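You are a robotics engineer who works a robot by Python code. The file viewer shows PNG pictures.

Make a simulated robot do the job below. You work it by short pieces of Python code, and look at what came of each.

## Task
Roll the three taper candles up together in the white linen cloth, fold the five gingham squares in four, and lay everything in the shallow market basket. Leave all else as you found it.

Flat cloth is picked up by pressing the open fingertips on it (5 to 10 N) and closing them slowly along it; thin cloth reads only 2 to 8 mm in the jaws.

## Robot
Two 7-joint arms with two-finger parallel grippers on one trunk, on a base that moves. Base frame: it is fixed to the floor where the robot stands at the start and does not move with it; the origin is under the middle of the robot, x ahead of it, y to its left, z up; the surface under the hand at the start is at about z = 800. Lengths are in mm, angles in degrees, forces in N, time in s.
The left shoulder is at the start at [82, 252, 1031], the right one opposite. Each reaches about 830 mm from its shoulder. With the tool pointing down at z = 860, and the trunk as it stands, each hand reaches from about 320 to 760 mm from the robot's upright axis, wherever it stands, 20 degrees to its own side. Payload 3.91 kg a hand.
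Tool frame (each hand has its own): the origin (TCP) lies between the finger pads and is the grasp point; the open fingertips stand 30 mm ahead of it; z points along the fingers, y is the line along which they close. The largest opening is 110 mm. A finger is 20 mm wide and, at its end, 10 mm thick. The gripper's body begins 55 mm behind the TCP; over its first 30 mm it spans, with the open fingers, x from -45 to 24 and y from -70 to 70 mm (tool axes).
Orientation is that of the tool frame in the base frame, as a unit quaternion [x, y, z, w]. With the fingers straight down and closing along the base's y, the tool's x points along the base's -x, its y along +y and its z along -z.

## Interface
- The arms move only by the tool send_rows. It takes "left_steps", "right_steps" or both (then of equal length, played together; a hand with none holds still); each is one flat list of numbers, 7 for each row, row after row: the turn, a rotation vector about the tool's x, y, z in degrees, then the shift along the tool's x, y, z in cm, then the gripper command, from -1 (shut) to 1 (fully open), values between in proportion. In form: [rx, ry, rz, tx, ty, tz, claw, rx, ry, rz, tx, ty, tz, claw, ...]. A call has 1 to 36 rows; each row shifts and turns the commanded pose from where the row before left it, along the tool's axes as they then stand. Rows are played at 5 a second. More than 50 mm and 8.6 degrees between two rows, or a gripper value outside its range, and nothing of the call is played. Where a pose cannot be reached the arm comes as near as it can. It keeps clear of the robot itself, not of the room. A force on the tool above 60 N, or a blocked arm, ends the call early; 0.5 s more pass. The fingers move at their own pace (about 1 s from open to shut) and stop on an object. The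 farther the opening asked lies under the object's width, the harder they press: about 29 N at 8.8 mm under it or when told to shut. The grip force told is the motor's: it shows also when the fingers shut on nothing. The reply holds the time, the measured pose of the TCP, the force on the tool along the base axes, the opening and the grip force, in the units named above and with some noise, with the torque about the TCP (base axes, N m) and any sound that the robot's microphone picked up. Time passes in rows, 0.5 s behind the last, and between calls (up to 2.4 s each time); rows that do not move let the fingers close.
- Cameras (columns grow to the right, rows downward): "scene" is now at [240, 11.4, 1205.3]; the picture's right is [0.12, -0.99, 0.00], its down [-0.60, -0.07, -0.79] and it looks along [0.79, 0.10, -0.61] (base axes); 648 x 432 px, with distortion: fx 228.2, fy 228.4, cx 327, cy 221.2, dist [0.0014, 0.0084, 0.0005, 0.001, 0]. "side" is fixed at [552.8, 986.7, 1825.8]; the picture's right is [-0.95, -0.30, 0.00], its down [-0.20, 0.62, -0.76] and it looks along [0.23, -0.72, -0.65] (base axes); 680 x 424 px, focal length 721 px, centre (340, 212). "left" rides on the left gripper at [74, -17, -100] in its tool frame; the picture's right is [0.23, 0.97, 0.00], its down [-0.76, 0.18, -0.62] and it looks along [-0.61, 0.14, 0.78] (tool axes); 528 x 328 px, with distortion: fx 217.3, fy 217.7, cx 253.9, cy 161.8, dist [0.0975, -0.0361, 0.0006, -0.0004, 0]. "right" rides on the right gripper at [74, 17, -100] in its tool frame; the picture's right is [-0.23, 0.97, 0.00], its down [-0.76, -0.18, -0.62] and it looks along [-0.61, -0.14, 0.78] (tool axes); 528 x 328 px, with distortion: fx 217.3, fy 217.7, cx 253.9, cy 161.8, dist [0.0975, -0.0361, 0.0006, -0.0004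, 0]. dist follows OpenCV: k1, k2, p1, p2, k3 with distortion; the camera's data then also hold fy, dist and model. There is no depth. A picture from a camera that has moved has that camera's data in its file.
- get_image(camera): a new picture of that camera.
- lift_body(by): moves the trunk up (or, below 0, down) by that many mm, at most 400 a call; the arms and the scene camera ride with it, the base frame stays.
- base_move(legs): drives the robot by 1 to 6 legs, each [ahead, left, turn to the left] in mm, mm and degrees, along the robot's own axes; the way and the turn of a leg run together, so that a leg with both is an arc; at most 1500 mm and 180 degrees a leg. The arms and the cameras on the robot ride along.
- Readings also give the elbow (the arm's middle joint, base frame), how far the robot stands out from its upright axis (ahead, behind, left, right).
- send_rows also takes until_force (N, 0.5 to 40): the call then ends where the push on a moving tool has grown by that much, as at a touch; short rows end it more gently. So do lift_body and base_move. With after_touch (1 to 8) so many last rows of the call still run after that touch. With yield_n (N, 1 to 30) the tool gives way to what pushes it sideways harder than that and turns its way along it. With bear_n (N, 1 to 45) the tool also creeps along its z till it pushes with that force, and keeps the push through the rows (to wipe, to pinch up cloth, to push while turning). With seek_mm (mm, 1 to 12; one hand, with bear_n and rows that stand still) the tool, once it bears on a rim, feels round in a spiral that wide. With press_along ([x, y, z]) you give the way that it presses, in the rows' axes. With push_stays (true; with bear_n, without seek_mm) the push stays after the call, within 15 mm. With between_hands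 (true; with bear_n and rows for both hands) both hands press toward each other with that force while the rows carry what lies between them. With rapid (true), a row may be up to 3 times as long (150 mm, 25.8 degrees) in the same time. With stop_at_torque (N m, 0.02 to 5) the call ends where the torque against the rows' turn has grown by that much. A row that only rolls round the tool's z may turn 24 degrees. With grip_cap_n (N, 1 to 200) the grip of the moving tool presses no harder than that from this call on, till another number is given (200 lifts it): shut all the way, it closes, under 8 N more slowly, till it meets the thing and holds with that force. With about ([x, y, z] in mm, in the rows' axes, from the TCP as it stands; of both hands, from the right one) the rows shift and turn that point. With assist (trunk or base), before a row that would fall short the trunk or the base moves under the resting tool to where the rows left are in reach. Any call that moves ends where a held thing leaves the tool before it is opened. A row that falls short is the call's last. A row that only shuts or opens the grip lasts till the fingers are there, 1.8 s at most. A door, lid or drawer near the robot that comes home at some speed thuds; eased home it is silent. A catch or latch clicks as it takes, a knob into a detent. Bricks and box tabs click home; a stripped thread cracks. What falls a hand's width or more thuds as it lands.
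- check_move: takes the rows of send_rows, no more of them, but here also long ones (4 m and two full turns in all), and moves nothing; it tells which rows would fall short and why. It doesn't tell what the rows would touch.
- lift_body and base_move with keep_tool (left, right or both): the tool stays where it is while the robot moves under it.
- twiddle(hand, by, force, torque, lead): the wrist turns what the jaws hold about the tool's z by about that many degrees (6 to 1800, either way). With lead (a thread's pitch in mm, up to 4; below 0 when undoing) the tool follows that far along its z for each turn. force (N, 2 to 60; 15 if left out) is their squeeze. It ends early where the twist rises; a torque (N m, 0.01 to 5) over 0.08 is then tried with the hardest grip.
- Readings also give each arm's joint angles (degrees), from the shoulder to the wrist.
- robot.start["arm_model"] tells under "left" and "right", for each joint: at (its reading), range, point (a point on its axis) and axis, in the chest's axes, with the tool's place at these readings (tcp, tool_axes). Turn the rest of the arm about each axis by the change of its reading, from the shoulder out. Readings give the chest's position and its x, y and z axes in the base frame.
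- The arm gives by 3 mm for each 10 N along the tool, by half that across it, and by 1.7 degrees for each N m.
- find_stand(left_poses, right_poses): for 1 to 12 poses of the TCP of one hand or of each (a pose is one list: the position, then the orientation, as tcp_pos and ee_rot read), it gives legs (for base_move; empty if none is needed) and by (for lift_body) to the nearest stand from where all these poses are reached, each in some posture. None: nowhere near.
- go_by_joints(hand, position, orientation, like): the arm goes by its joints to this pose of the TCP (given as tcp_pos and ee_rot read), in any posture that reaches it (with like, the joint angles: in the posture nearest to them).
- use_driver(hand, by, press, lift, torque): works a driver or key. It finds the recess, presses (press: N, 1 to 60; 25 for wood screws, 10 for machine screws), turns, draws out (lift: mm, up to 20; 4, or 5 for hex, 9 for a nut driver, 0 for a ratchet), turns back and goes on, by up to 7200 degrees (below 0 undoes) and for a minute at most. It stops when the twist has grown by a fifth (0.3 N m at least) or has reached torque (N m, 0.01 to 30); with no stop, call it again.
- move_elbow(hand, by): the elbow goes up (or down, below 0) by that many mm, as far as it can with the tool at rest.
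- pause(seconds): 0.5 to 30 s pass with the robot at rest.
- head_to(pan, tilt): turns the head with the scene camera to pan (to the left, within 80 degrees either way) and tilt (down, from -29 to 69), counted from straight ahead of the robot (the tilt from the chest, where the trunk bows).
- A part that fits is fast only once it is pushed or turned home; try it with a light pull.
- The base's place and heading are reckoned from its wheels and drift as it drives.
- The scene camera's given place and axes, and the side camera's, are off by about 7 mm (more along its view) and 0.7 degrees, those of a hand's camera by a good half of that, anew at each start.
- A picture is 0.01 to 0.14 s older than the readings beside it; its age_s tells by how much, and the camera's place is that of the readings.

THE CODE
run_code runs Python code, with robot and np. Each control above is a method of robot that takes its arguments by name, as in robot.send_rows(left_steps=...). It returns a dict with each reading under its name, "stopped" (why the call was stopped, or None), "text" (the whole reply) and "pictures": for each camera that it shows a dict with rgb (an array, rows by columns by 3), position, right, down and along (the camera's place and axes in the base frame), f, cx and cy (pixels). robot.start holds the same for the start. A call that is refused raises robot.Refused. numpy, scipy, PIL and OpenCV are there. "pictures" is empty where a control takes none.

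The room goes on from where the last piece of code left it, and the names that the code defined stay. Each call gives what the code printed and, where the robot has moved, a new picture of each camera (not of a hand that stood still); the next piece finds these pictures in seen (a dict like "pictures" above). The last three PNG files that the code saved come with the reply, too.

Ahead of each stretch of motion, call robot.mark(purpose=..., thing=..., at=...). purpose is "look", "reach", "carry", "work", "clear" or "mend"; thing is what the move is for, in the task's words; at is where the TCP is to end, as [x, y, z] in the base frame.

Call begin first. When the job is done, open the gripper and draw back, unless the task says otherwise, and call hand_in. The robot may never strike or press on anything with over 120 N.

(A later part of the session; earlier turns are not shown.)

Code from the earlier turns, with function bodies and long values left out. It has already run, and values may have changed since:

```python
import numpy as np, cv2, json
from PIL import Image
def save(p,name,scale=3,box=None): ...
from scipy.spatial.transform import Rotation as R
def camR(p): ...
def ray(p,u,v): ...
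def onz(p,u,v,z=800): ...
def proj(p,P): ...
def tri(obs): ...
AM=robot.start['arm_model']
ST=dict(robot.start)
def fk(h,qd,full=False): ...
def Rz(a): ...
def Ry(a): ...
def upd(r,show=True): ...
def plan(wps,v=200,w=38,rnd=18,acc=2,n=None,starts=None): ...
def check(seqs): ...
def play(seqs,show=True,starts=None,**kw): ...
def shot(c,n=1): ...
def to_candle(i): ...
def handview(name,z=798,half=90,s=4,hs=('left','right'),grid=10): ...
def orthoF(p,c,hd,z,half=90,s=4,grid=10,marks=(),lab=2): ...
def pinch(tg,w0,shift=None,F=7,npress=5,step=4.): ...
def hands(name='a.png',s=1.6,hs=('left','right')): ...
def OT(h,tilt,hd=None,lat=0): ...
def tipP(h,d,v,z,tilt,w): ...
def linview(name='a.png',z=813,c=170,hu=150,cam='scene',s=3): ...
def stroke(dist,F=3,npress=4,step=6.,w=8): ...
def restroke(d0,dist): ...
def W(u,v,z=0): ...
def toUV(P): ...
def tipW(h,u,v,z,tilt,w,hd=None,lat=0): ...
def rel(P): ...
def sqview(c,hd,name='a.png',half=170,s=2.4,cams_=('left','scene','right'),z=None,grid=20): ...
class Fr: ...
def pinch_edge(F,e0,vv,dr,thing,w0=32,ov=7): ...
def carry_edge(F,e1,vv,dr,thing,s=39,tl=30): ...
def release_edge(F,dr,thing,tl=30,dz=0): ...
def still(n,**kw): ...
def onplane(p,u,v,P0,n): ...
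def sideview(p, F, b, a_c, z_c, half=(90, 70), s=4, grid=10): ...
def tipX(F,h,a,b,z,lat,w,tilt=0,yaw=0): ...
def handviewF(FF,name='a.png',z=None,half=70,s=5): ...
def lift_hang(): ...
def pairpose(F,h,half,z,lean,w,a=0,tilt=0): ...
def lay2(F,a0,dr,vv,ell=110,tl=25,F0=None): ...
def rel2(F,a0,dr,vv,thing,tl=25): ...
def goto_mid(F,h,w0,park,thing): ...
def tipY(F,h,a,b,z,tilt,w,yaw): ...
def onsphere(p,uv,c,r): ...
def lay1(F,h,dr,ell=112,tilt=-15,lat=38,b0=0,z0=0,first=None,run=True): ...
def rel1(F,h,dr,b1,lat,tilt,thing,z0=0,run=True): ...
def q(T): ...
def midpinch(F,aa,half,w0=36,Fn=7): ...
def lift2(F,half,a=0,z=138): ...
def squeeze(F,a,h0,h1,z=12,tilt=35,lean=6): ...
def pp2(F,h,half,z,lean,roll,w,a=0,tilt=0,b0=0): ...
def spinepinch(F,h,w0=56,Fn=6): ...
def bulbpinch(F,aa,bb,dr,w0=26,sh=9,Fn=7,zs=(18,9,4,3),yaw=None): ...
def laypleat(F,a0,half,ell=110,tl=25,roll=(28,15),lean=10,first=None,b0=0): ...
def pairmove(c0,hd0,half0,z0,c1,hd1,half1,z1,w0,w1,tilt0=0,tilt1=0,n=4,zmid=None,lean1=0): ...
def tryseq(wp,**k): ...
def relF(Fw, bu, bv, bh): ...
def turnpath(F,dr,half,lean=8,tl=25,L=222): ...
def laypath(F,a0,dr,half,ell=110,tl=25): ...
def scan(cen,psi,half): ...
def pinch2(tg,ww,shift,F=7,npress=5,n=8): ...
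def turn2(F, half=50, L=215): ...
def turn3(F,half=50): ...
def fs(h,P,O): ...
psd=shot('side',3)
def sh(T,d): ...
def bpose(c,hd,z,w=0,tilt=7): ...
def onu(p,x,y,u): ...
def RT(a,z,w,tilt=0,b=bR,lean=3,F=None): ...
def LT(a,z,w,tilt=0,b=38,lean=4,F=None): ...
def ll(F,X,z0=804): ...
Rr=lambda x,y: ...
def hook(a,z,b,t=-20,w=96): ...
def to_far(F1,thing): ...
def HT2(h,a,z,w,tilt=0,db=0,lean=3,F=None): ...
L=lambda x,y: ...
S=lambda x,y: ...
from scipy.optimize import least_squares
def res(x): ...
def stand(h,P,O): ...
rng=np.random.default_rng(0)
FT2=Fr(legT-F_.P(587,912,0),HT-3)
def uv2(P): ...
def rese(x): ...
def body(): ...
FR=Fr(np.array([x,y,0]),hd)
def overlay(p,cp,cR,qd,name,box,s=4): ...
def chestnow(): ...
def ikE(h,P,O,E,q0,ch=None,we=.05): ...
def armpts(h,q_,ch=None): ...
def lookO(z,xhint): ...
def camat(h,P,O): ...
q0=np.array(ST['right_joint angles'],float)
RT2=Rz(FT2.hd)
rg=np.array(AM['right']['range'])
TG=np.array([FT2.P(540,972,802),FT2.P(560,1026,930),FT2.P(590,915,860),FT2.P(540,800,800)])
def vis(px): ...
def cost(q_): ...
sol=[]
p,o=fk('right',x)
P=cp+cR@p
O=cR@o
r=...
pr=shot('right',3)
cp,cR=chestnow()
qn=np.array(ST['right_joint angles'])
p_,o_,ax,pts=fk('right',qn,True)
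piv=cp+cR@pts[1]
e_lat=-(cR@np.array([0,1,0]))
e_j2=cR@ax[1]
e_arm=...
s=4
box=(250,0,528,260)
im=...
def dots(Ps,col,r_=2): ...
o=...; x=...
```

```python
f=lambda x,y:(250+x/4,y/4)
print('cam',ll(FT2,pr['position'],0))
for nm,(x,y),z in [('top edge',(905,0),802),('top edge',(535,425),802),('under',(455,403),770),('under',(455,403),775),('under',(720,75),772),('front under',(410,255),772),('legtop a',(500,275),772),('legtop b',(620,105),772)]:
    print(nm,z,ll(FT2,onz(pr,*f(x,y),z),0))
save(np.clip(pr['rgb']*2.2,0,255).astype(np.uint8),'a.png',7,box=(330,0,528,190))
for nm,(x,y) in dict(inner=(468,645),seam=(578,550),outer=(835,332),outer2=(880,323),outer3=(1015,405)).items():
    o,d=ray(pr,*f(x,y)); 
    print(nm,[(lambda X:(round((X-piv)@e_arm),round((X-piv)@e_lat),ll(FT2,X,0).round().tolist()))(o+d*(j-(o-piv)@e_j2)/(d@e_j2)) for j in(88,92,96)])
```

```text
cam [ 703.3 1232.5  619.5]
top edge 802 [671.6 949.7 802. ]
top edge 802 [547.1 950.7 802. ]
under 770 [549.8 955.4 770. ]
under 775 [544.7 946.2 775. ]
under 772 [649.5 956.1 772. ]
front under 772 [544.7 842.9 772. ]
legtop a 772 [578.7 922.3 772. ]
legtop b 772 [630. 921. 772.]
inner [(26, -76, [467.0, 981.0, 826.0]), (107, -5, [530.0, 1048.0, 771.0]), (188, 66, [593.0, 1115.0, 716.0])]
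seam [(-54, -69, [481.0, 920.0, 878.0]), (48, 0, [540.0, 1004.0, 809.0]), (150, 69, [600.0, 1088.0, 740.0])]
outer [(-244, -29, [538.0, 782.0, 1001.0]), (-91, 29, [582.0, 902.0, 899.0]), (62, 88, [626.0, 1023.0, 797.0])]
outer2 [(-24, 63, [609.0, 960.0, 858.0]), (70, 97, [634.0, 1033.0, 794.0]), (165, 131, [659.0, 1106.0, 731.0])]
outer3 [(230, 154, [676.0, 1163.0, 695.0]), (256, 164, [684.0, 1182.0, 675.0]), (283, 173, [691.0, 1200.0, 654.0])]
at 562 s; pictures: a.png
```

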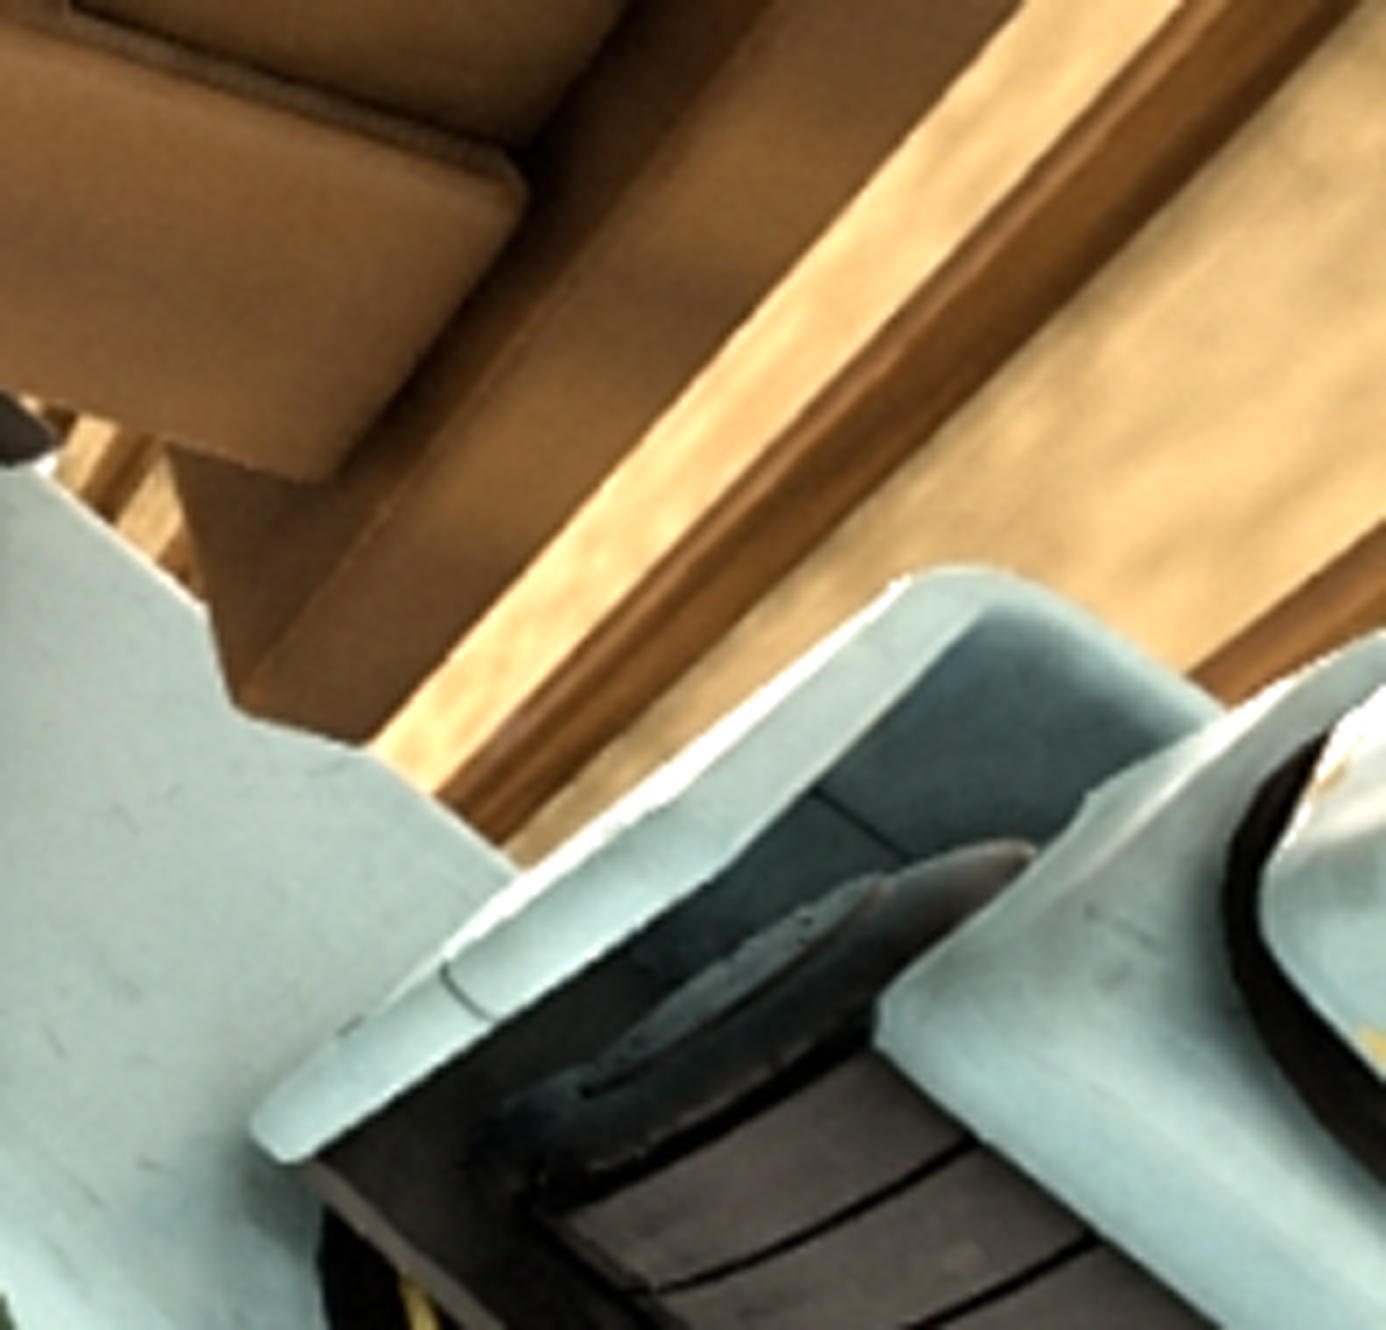

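```python
Fo=Fr(np.array([389.9,271.3,0]),-6.8); cRo=Rz(-6.8)@Ry(34.1); cpo=Fo.P(65.4,-1.5,1042)
for zc in (60,90,120,150):
    o=[]
    for x,y in[(418,368),(600,372),(640,172)]:
        oo,d=ray(psd,x,y); oc=cRo.T@(oo-cpo); dc=cRo.T@d; o.append((oc+dc*(zc-oc[2])/dc[2]).round().tolist())
    print(zc,o)
TE=(545.,951.)
def tdist(X):  # distance of told points to the table top slab (FT2)
    L_=np.array([[ (x-FT2.c)@FT2.eu,(x-FT2.c)@FT2.ev,x[2]] for x in X]); d=np.c_[np.maximum(0,TE[0]-L_[:,0]),np.maximum(0,L_[:,1]-TE[1]),np.maximum(0,np.maximum(L_[:,2]-802,770-L_[:,2]))]
    return np.linalg.norm(d,axis=1)
def clear(q_,ch):
    cp,cR=ch; p_,o_,ax,pts=fk('right',q_,True); piv=cp+cR@pts[1]; el=-(cR[:,1]); ej=cR@ax[1]
    q1=np.array(q_,float); q1[1]=0; ea=cR@(fk('right',q1,True)[3][3]-pts[1]); ea/=np.linalg.norm(ea)
    cap=[piv+ea*a+ej*j+el*l for a in np.linspace(-105,48,10) for j in(-94,94) for l in(-70,-30,10,48)]
    E=cp+cR@pts[3]; Wr=cp+cR@pts[5]
    return dict(cap=round(tdist(cap).min()),upper=round(tdist([piv*(1-t)+E*t for t in np.linspace(.2,1,12)]).min()-66),fore=round(tdist([E*(1-t)+Wr*t for t in np.linspace(0,1,12)]).min()-75),link=round(np.degrees(np.arctan2(ea@(cR[:,0]*[1,1,0])/np.linalg.norm(cR[:2,0]),-ea[2]))))
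def chestat(dz,th,base=None):
    b=base if base is not None else FT2.P(299.6,887.5,0); t=-dz
    ah=65.4+0.252*t-0.000125*t*t; pit=34.1+0.055*t
    return b+Rz(FT2.hd+th)@np.array([ah,-1.4,1042+dz]),Rz(FT2.hd+th)@Ry(pit)
def floorO(az,tilt): 
    z=RT2@np.array([np.sin(np.radians(tilt))*np.cos(np.radians(az)),np.sin(np.radians(tilt))*np.sin(np.radians(az)),-np.cos(np.radians(tilt))]); return lookO(z,[0,0,1])
print('now',clear(qn,chestnow()))
Op=floorO(-22,33); qprev=np.array([45,60,-110,80,60,-45,-30.])
for dz in(-119,-160,-200,-240,-291):
    ch=chestat(dz,105); P=FT2.P(872,965,302+dz+119)-Op[:,2]*30
    qq,e=ikE('right',P,Op,FT2.P(779,1140,759+dz+119),qprev,ch); qprev=qq
    print(dz,qq.round(),round(e,1),armpts('right',qq,ch),clear(qq,ch))
for u,v,tl in((885,925,30),(900,930,30),(920,935,32)):
    O=floorO(-22,tl); qq,e=ikE('right',FT2.P(u,v,3)-O[:,2]*30,O,FT2.P(720,1080,480),qprev,ch,we=.01); print(u,qq.round(),round(e,1),armpts('right',qq,ch),clear(qq,ch))
```

```text
60 [[160.0, 127.0, 60.0], [-103.0, 157.0, 60.0], [-99.0, -249.0, 60.0]]
90 [[131.0, 157.0, 90.0], [-120.0, 186.0, 90.0], [-116.0, -200.0, 90.0]]
120 [[101.0, 188.0, 120.0], [-136.0, 215.0, 120.0], [-132.0, -150.0, 120.0]]
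150 [[71.0, 218.0, 150.0], [-152.0, 244.0, 150.0], [-149.0, -101.0, 150.0]]
now {'cap': 38, 'upper': 71, 'fore': 139, 'link': 50}
-119 [  54.   67. -127.   91.    8.  -45.   49.] 0.0 [[516.0, 1058.0, 910.0], [799.0, 1151.0, 758.0], [761.0, 1010.0, 486.0], [872.0, 965.0, 302.0]] {'cap': 49, 'upper': 82, 'fore': 108, 'link': 10}
-160 [  52.   68. -123.   91.    7.  -45.   48.] 0.0 [[514.0, 1066.0, 868.0], [800.0, 1151.0, 717.0], [761.0, 1010.0, 446.0], [872.0, 965.0, 261.0]] {'cap': 33, 'upper': 71, 'fore': 127, 'link': 6}
-200 [  50.   68. -119.   90.    6.  -45.   48.] 0.0 [[512.0, 1074.0, 828.0], [800.0, 1150.0, 677.0], [761.0, 1010.0, 406.0], [872.0, 965.0, 221.0]] {'cap': 35, 'upper': 72, 'fore': 145, 'link': 3}
-240 [  49.   68. -116.   90.    4.  -45.   48.] 0.0 [[510.0, 1081.0, 787.0], [801.0, 1150.0, 638.0], [761.0, 1010.0, 366.0], [872.0, 965.0, 181.0]] {'cap': 41, 'upper': 78, 'fore': 164, 'link': 0}
-291 [  48.   68. -111.   89.    3.  -45.   47.] 0.0 [[508.0, 1089.0, 736.0], [801.0, 1149.0, 587.0], [761.0, 1010.0, 314.0], [872.0, 965.0, 130.0]] {'cap': 53, 'upper': 97, 'fore': 195, 'link': -4}
885 [  38.   41. -109.   41.    1.  -23.   56.] 0.0 [[508.0, 1089.0, 736.0], [716.0, 1074.0, 475.0], [783.0, 966.0, 194.0], [885.0, 925.0, 3.0]] {'cap': 54, 'upper': 95, 'fore': 245, 'link': -14}
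900 [  37.   40. -110.   37.   -0.  -19.   57.] 0.0 [[508.0, 1089.0, 736.0], [713.0, 1072.0, 473.0], [798.0, 971.0, 194.0], [900.0, 930.0, 3.0]] {'cap': 54, 'upper': 94, 'fore': 246, 'link': -15}
920 [  36.   38. -109.   29.    7.  -15.   51.] 0.0 [[508.0, 1089.0, 736.0], [703.0, 1062.0, 466.0], [812.0, 979.0, 190.0], [920.0, 935.0, 3.0]] {'cap': 54, 'upper': 94, 'fore': 249, 'link': -16}
at 562 s; pictures: none, as the robot has not moved
```

```python
robot.mark(purpose='mend',thing='blue gingham square (fell on the floor)',at=list(FT2.P(895,930,30)))
upd(robot.base_move(legs=[[0,0,7]])); body(); qn=np.array(ST['right_joint angles']); print(clear(qn,chestnow()))
pr=shot('right',3); save(np.clip(pr['rgb']*1.8,0,255).astype(np.uint8),'a.png',5,box=(220,0,528,200))
ch=chestnow(); P=FT2.P(872,965,302)-Op[:,2]*30
qq,e=ikE('right',P,Op,FT2.P(790,1140,755),np.array([54,67,-127,91,8,-45,49.]),ch); print(qq.round(),e)
for t in np.linspace(0,1,9): x=qn*(1-t)+qq*t; print(armpts('right',x),clear(x,ch))
```

```text
t=563.0 stop=None
  l [66.0, 1233.5, 883.4] w=36.8 gf=0.0 F=[0.4, -0.6, -0.1] T=[0.08, 0.06, -0.01]
  r [703.7, 1116.4, 626.4] w=43.7 gf=0.0 F=[-0.1, 0.1, -0.3] T=[-0.03, -0.01, 0.05]
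  stops so far: 2
base [303.4 885.1] 103.9 chest [ 97.1   1.7 923.2] pitch 40.6 R shoulder [ 519.6 1053.8  910.1] R elbow [ 793.3 1225.4  824.1] R tcp [ 572.4 1193.   626.4] L elbow [-288.6 1031.7  930.9] L tcp [ -75.8 1206.7  883.4] [460.0, 320.0, 610.0, 630.0] [-172.0, 342.0] [90.5, 71.7, -91.6, 107.5, 133.6, -107.5, -65.1]
{'cap': 58, 'upper': 98, 'fore': 200, 'link': 50}
[  57.   67. -130.   92.    9.  -46.   48.] 0.029862351727267943
[[520.0, 1054.0, 910.0], [793.0, 1225.0, 824.0], [595.0, 1381.0, 646.0], [569.0, 1163.0, 623.0]] {'cap': 58, 'upper': 98, 'fore': 200, 'link': 50}
[[520.0, 1054.0, 910.0], [793.0, 1219.0, 813.0], [609.0, 1347.0, 601.0], [604.0, 1134.0, 545.0]] {'cap': 58, 'upper': 96, 'fore': 193, 'link': 45}
[[520.0, 1054.0, 910.0], [794.0, 1211.0, 802.0], [626.0, 1308.0, 562.0], [653.0, 1106.0, 478.0]] {'cap': 57, 'upper': 94, 'fore': 185, 'link': 41}
[[520.0, 1054.0, 910.0], [794.0, 1203.0, 793.0], [644.0, 1263.0, 530.0], [709.0, 1082.0, 424.0]] {'cap': 56, 'upper': 91, 'fore': 177, 'link': 36}
[[520.0, 1054.0, 910.0], [796.0, 1194.0, 784.0], [665.0, 1215.0, 505.0], [765.0, 1062.0, 382.0]] {'cap': 53, 'upper': 89, 'fore': 168, 'link': 31}
[[520.0, 1054.0, 910.0], [797.0, 1183.0, 776.0], [687.0, 1164.0, 488.0], [812.0, 1046.0, 351.0]] {'cap': 50, 'upper': 86, 'fore': 156, 'link': 27}
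[[520.0, 1054.0, 910.0], [798.0, 1172.0, 769.0], [711.0, 1112.0, 479.0], [846.0, 1028.0, 328.0]] {'cap': 46, 'upper': 84, 'fore': 142, 'link': 22}
[[520.0, 1054.0, 910.0], [800.0, 1161.0, 764.0], [736.0, 1060.0, 479.0], [865.0, 1003.0, 311.0]] {'cap': 44, 'upper': 81, 'fore': 125, 'link': 18}
[[520.0, 1054.0, 910.0], [802.0, 1148.0, 759.0], [761.0, 1010.0, 486.0], [872.0, 965.0, 302.0]] {'cap': 44, 'upper': 79, 'fore': 106, 'link': 13}
at 563 s; pictures: scene, right, left, side, a.png
```

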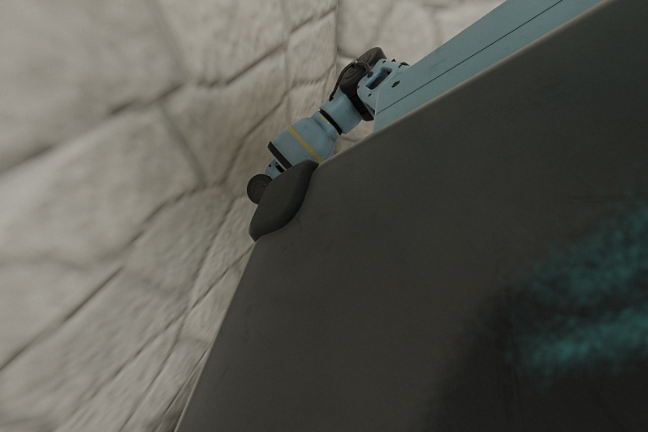

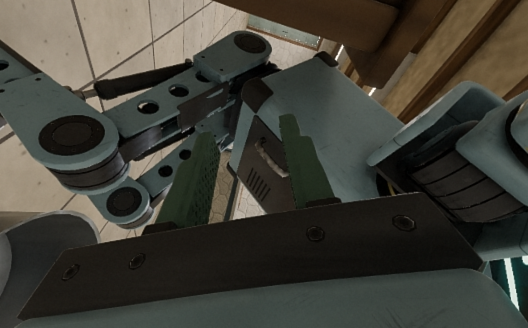

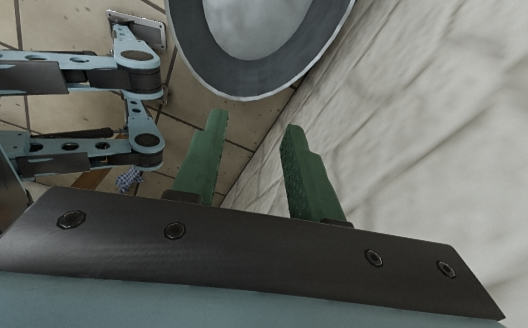

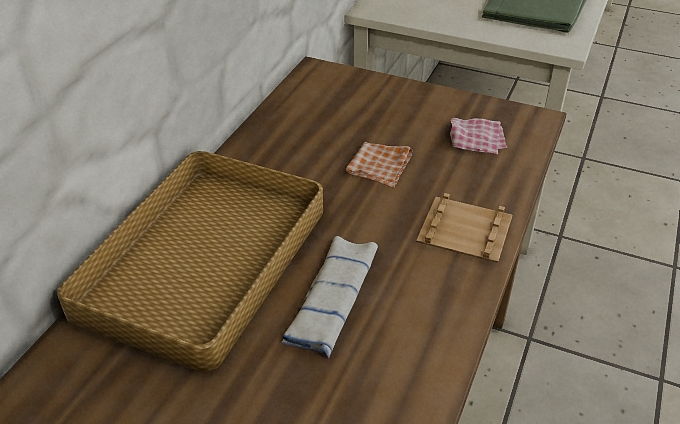

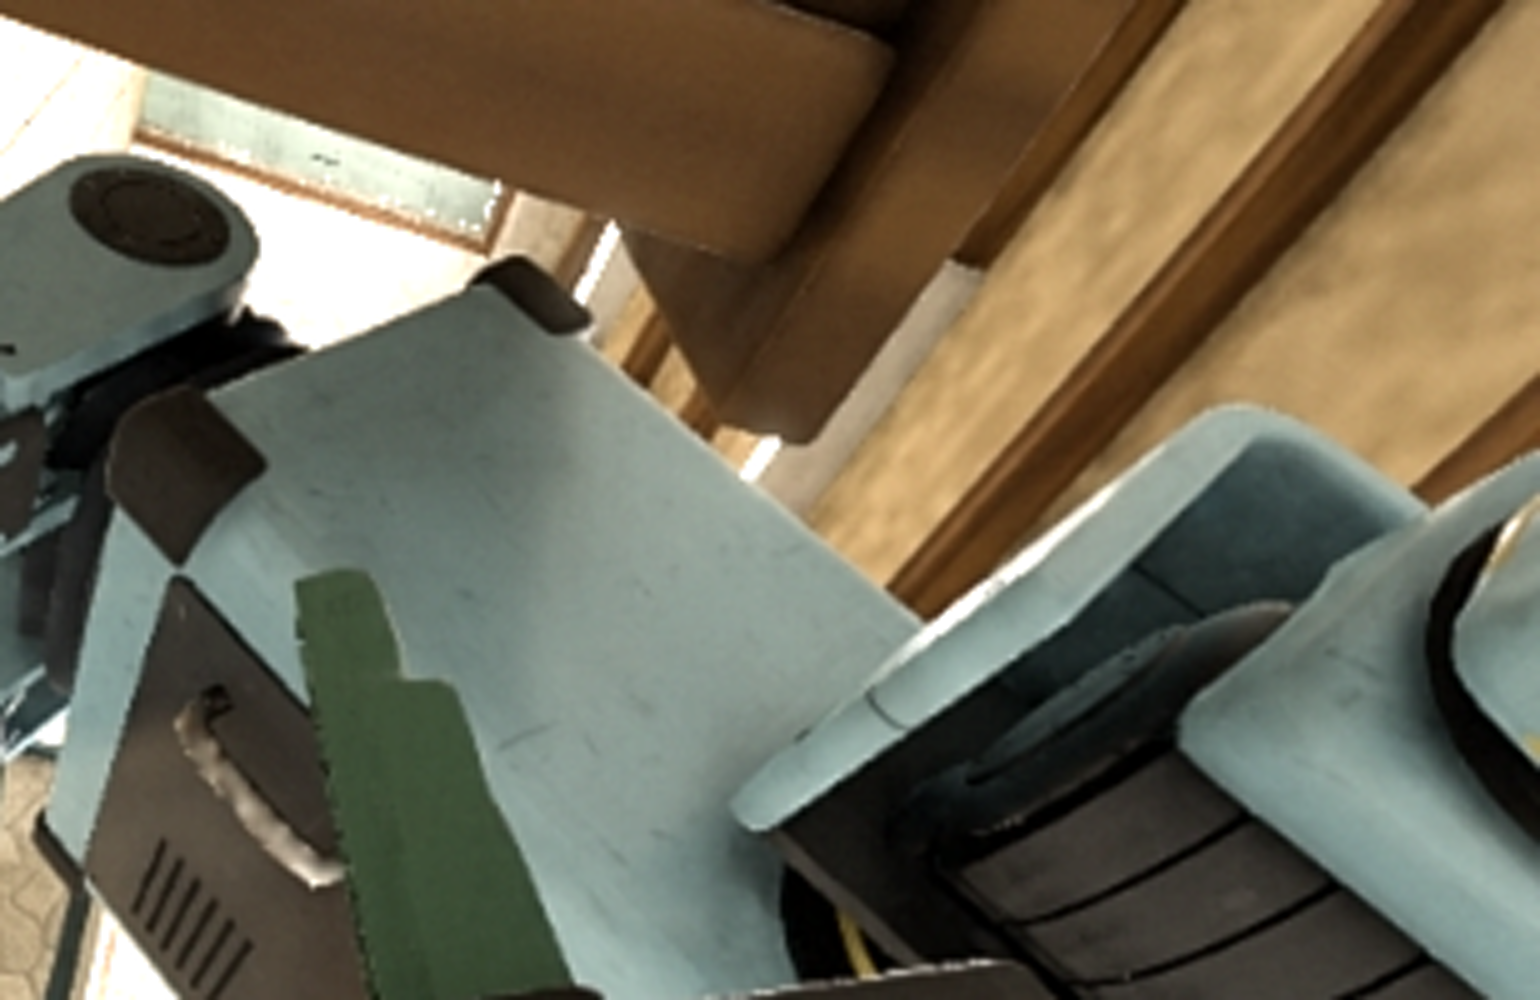

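```python
print(ll(FT2,onz(pr,220+808/5,443/5,802),0),ll(FT2,onz(pr,220+722/5,420/5,772),0))
r=robot.go_by_joints(hand='right',position=[float(v) for v in P],orientation=[float(v) for v in R.from_matrix(Op).as_quat()],like=[float(v) for v in qq]); upd(r); body()
qn=np.array(ST['right_joint angles']); print(clear(qn,chestnow()))
pr=shot('right',3); save(np.clip(pr['rgb']*1.3,0,255).astype(np.uint8),'a.png',3)
```

```text
[547.9 944.7 802. ] [550.1 952.  772. ]
t=566.8 stop=None
  l [65.9, 1233.5, 883.2] w=36.8 gf=0.1 F=[0.3, -0.7, -0.1] T=[0.08, 0.05, -0.01]
  r [949.3, 851.2, 327.7] w=43.7 gf=0.0 F=[-0.3, 0.1, 0.0] T=[0.03, -0.04, 0.02]
  stops so far: 2
base [303.4 885.1] 103.9 chest [ 97.    1.8 924.2] pitch 40.6 R shoulder [ 519.5 1053.7  911.2] R elbow [ 806.3 1140.3  763. ] R tcp [857.2 970.5 327.7] L elbow [-288.6 1031.7  930.9] L tcp [ -75.9 1206.7  883.2] [460.0, 320.0, 610.0, 620.0] [-172.0, 342.0] [53.4, 67.9, -124.6, 91.4, 8.7, -45.7, 45.4]
{'cap': 47, 'upper': 78, 'fore': 100, 'link': 10}
at 567 s; pictures: scene, right, side, a.png
```

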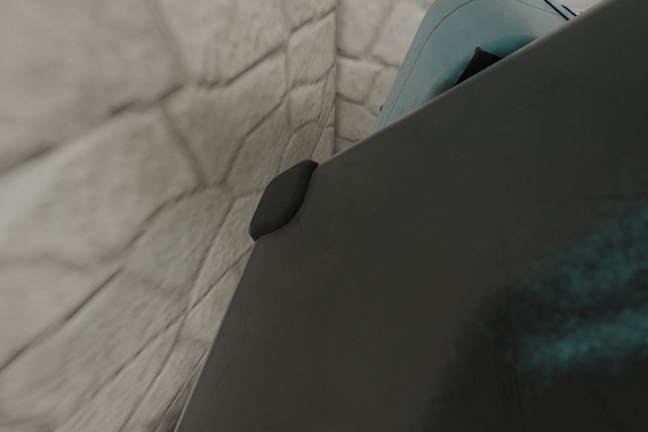

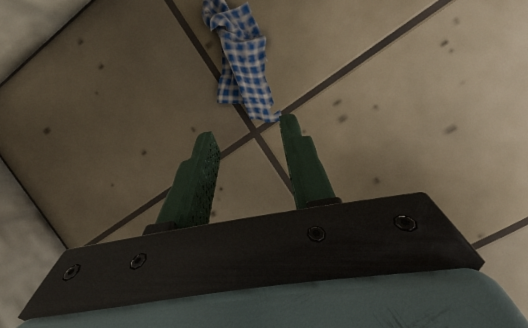

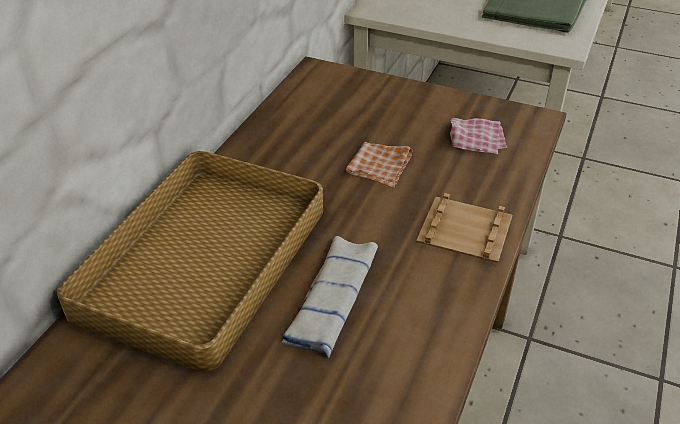

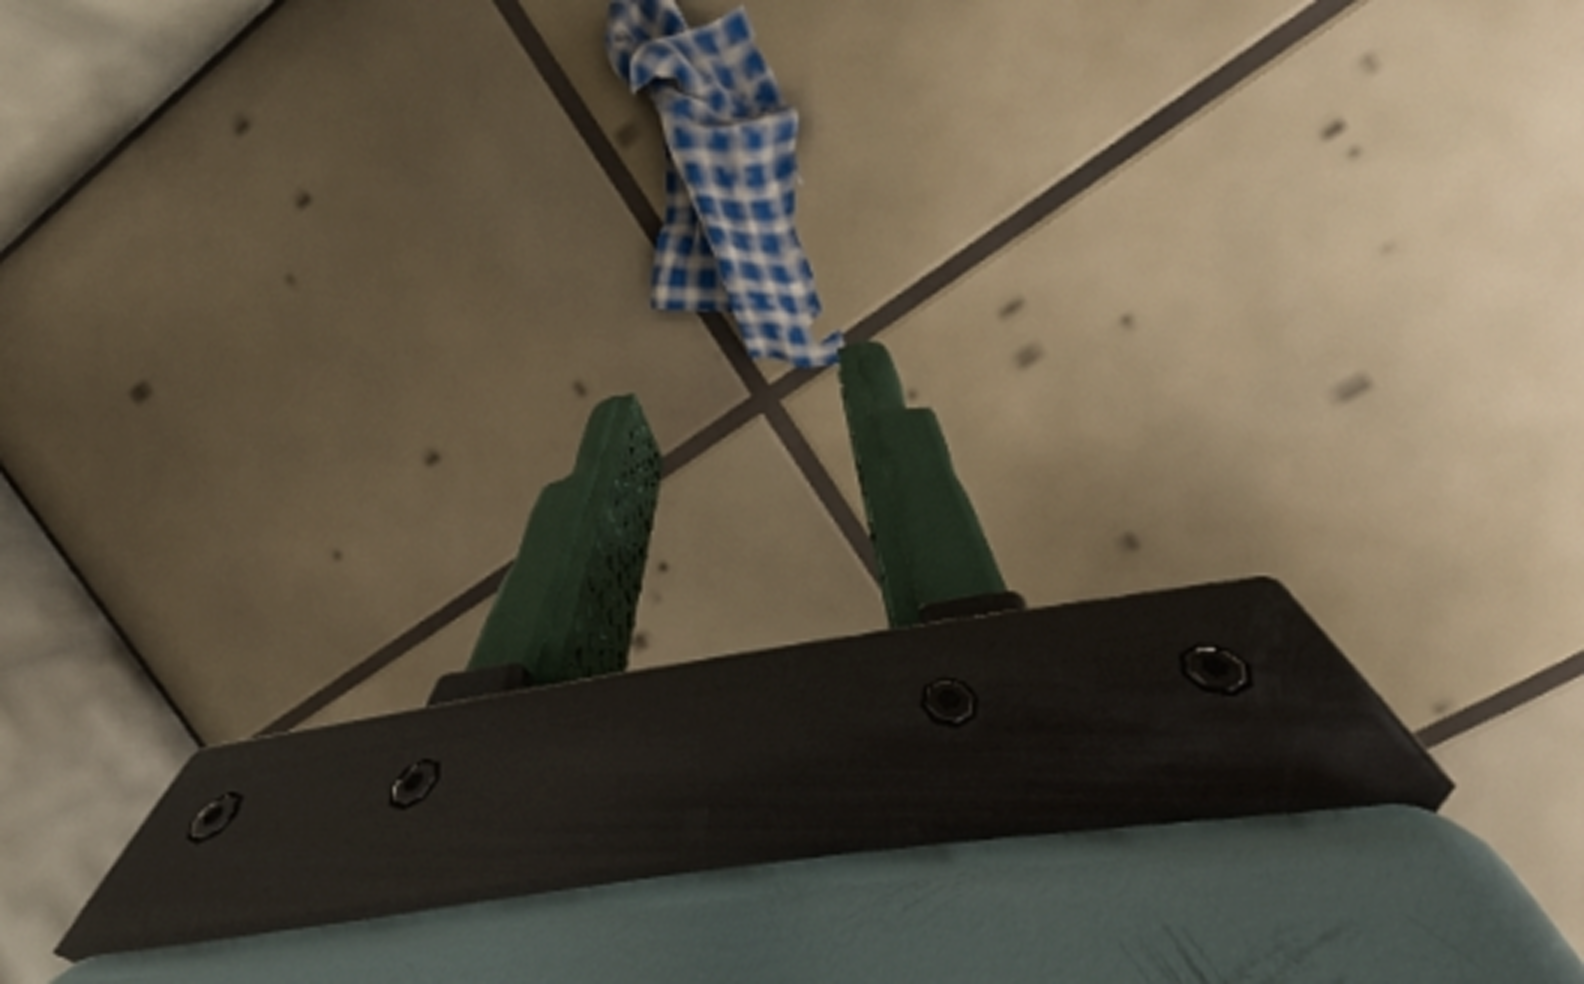

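```python
pB0=pr
r=upd(robot.lift_body(by=-45)); body(); qn=np.array(ST['right_joint angles']); cl=clear(qn,chestnow()); print(cl)
if not r['stopped'] and cl['cap']>22 and cl['link']<14:
    r=upd(robot.lift_body(by=-126)); body(); qn=np.array(ST['right_joint angles']); print(clear(qn,chestnow()))
pr=shot('right',3); save(np.clip(pr['rgb']*1.3,0,255).astype(np.uint8),'a.png',3)
Image.fromarray(orthoF(pr,FT2.P(960,930,0),FT2.hd,5,(160,140),3.5,20,lab=2)).save('b.png')
```

```text
t=568.0 stop=None
  l [66.0, 1233.4, 838.9] w=36.8 gf=0.1 F=[0.4, -1.0, -0.4] T=[0.14, 0.06, -0.02]
  r [949.3, 852.2, 283.0] w=43.7 gf=0.1 F=[0.1, 0.2, -0.3] T=[0.0, -0.01, 0.0]
  stops so far: 2
base [303.4 885.1] 103.9 chest [111.9   1.8 873.4] pitch 43.4 R shoulder [ 516.  1067.6  859.7] R elbow [ 824.5 1089.6  733.9] R tcp [857.1 971.5 283. ] L elbow [-293.9 1039.2  884.9] L tcp [ -75.8 1206.6  838.9] [460.0, 320.0, 620.0, 620.0] [-127.0, 387.0] [18.0, 71.0, -76.9, 92.2, 7.5, -47.7, 28.4]
{'cap': 57, 'upper': 59, 'fore': 68, 'link': -24}
t=570.1 stop=None
  l [66.3, 1233.5, 712.6] w=36.8 gf=0.1 F=[0.5, -0.6, -0.2] T=[0.08, 0.07, 0.0]
  r [949.2, 851.8, 157.3] w=43.7 gf=0.1 F=[-0.6, 0.5, -0.2] T=[-0.03, -0.08, 0.01]
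  stops so far: 2
base [303.4 885.1] 103.9 chest [144.3   1.4 757.3] pitch 47.6 R shoulder [ 508.9 1098.1  742.5] R elbow [ 815.6 1062.7  616.1] R tcp [857.1 971.1 157.3] L elbow [-304.8 1057.6  758. ] L tcp [ -75.5 1206.7  712.6] [460.0, 310.0, 620.0, 610.0] [-1.0, 513.0] [0.6, 64.3, -50.7, 87.8, 3.1, -46.2, 19.8]
{'cap': 55, 'upper': 84, 'fore': 115, 'link': -44}
at 570 s; pictures: scene, right, left, side, a.png, b.png
```

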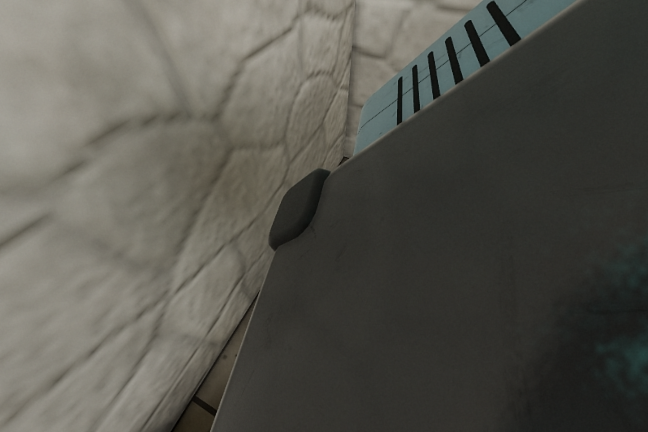

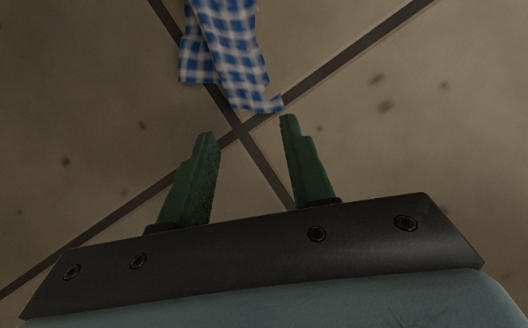

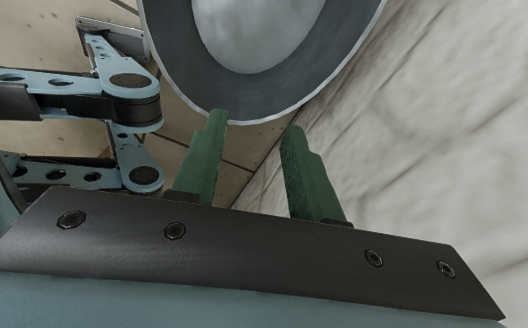

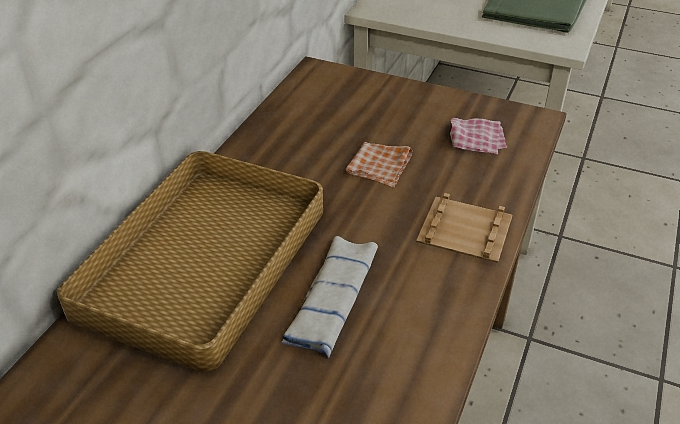

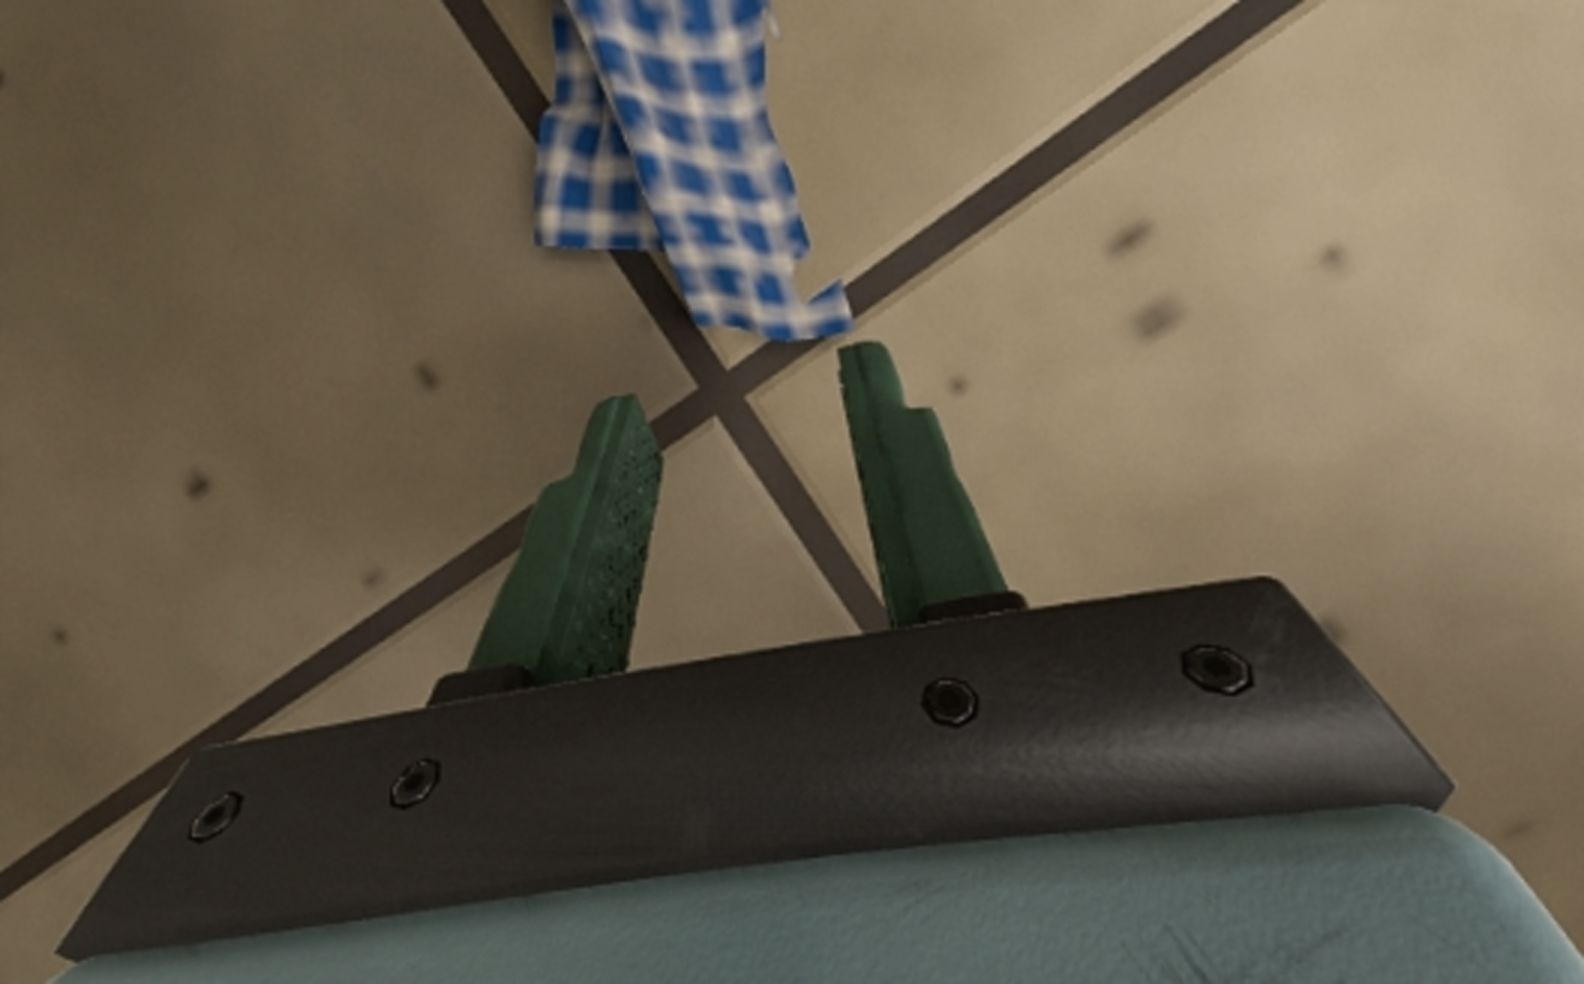

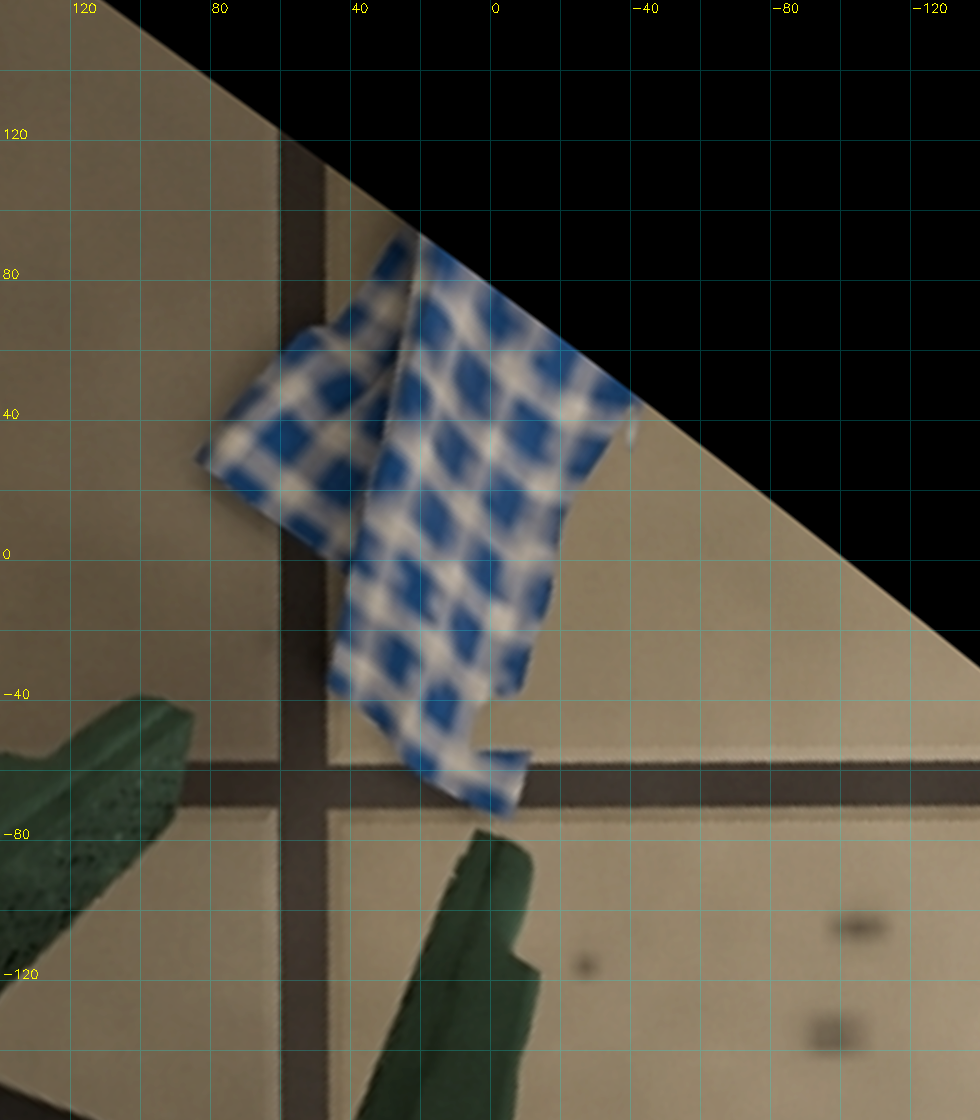

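```python
for nm,a,b in[('grout',(724,394),(765,397)),('speck',(1130,237),(1012,307)),('edgeL',(697,323),(750,355)),('tip',(841,281),(838,333)),('cornerL',(536,246),(652,307)),('notch',(808,250),(820,310))]:
    X,e=tri([(pr,a[0]/3,a[1]/3),(pB0,b[0]/3,b[1]/3)]); print(nm,ll(FT2,X,0),np.round(e,1))
def FP(u,v,z,tl=30,w=40,az=-22): O=floorO(az,tl); return (FT2.P(u,v,z)-O[:,2]*30,O,w)
for u,v,z in((895,938,2),(905,942,2),(911,942,2),(918,945,2),(925,948,2),(935,950,2)):
    print(u,v,check({'right':[FP(u-8,v+3,40),FP(u,v,z)]})[:150])
```

```text
grout [900.6 988.2 -45. ] [1.1 1.1]
speck [855.3 822.    0.9] [0.7 0.7]
edgeL [929.5 978.  -19. ] [0.1 0.1]
tip [903.3 919.8  11.9] [1.1 1.1]
cornerL [ 992.3 1016.1   -4.9] [0.5 0.5]
notch [927.4 920.2 -21.4] [0.3 0.3]
895 938 every row is in reach
905 942 every row is in reach
911 942 every row is in reach
918 945 every row is in reach
925 948 every row is in reach
935 950 right hand would fall short: row 2 (row 2: the arm is stretched; short by 6.0 mm and 0.0 degrees; no clear posture reaches the last pose from here; it
at 570 s; pictures: scene, side
```

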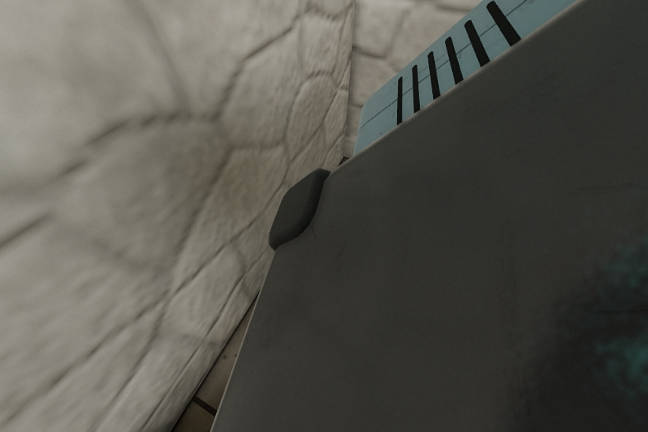

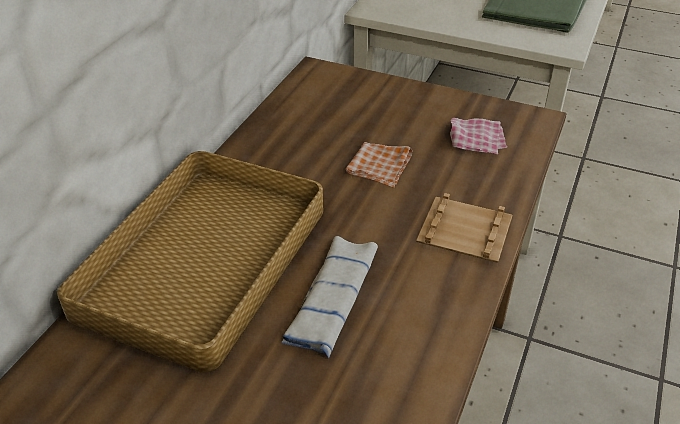

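```python
robot.mark(purpose='reach',thing='blue gingham square (corner, on the floor)',at=list(FP(910,933,4)[0]))
sq=plan({'right':[FP(896,940,50,31,44),FP(906,935,16,31,42)]},v=[110,70]); print(check(sq)); play(sq); body()
pr=shot('right',3); save(np.clip(pr['rgb']*1.3,0,255).astype(np.uint8),'a.png',3)
Image.fromarray(orthoF(pr,FT2.P(920,940,0),FT2.hd,3,(70,80),6,10,lab=2)).save('b.png')
```

```text
every row is in reach
t=572.0 stop=None
  l [66.3, 1233.7, 712.4] w=36.8 gf=0.1 F=[0.5, -0.5, -0.1] T=[0.07, 0.07, -0.01]
  r [978.5, 817.5, 41.0] w=43.7 gf=0.1 F=[-0.1, -0.1, 0.2] T=[0.05, 0.01, 0.02]
  right joints allow a turn about the tool's z of: [360.0, -260.0]
  stops so far: 2
base [303.4 885.1] 103.9 chest [144.4   1.4 757.4] pitch 47.6 R shoulder [ 508.9 1098.2  742.6] R elbow [ 725.  1022.7  499.1] R tcp [891.5 941.9  41. ] L elbow [-304.8 1057.6  758. ] L tcp [ -75.5 1206.9  712.4] [460.0, 310.0, 620.0, 630.0] [-1.0, 513.0] [16.7, 39.3, -53.5, 38.1, -1.0, -20.8, 10.6]
at 572 s; pictures: scene, right, side, a.png, b.png
```

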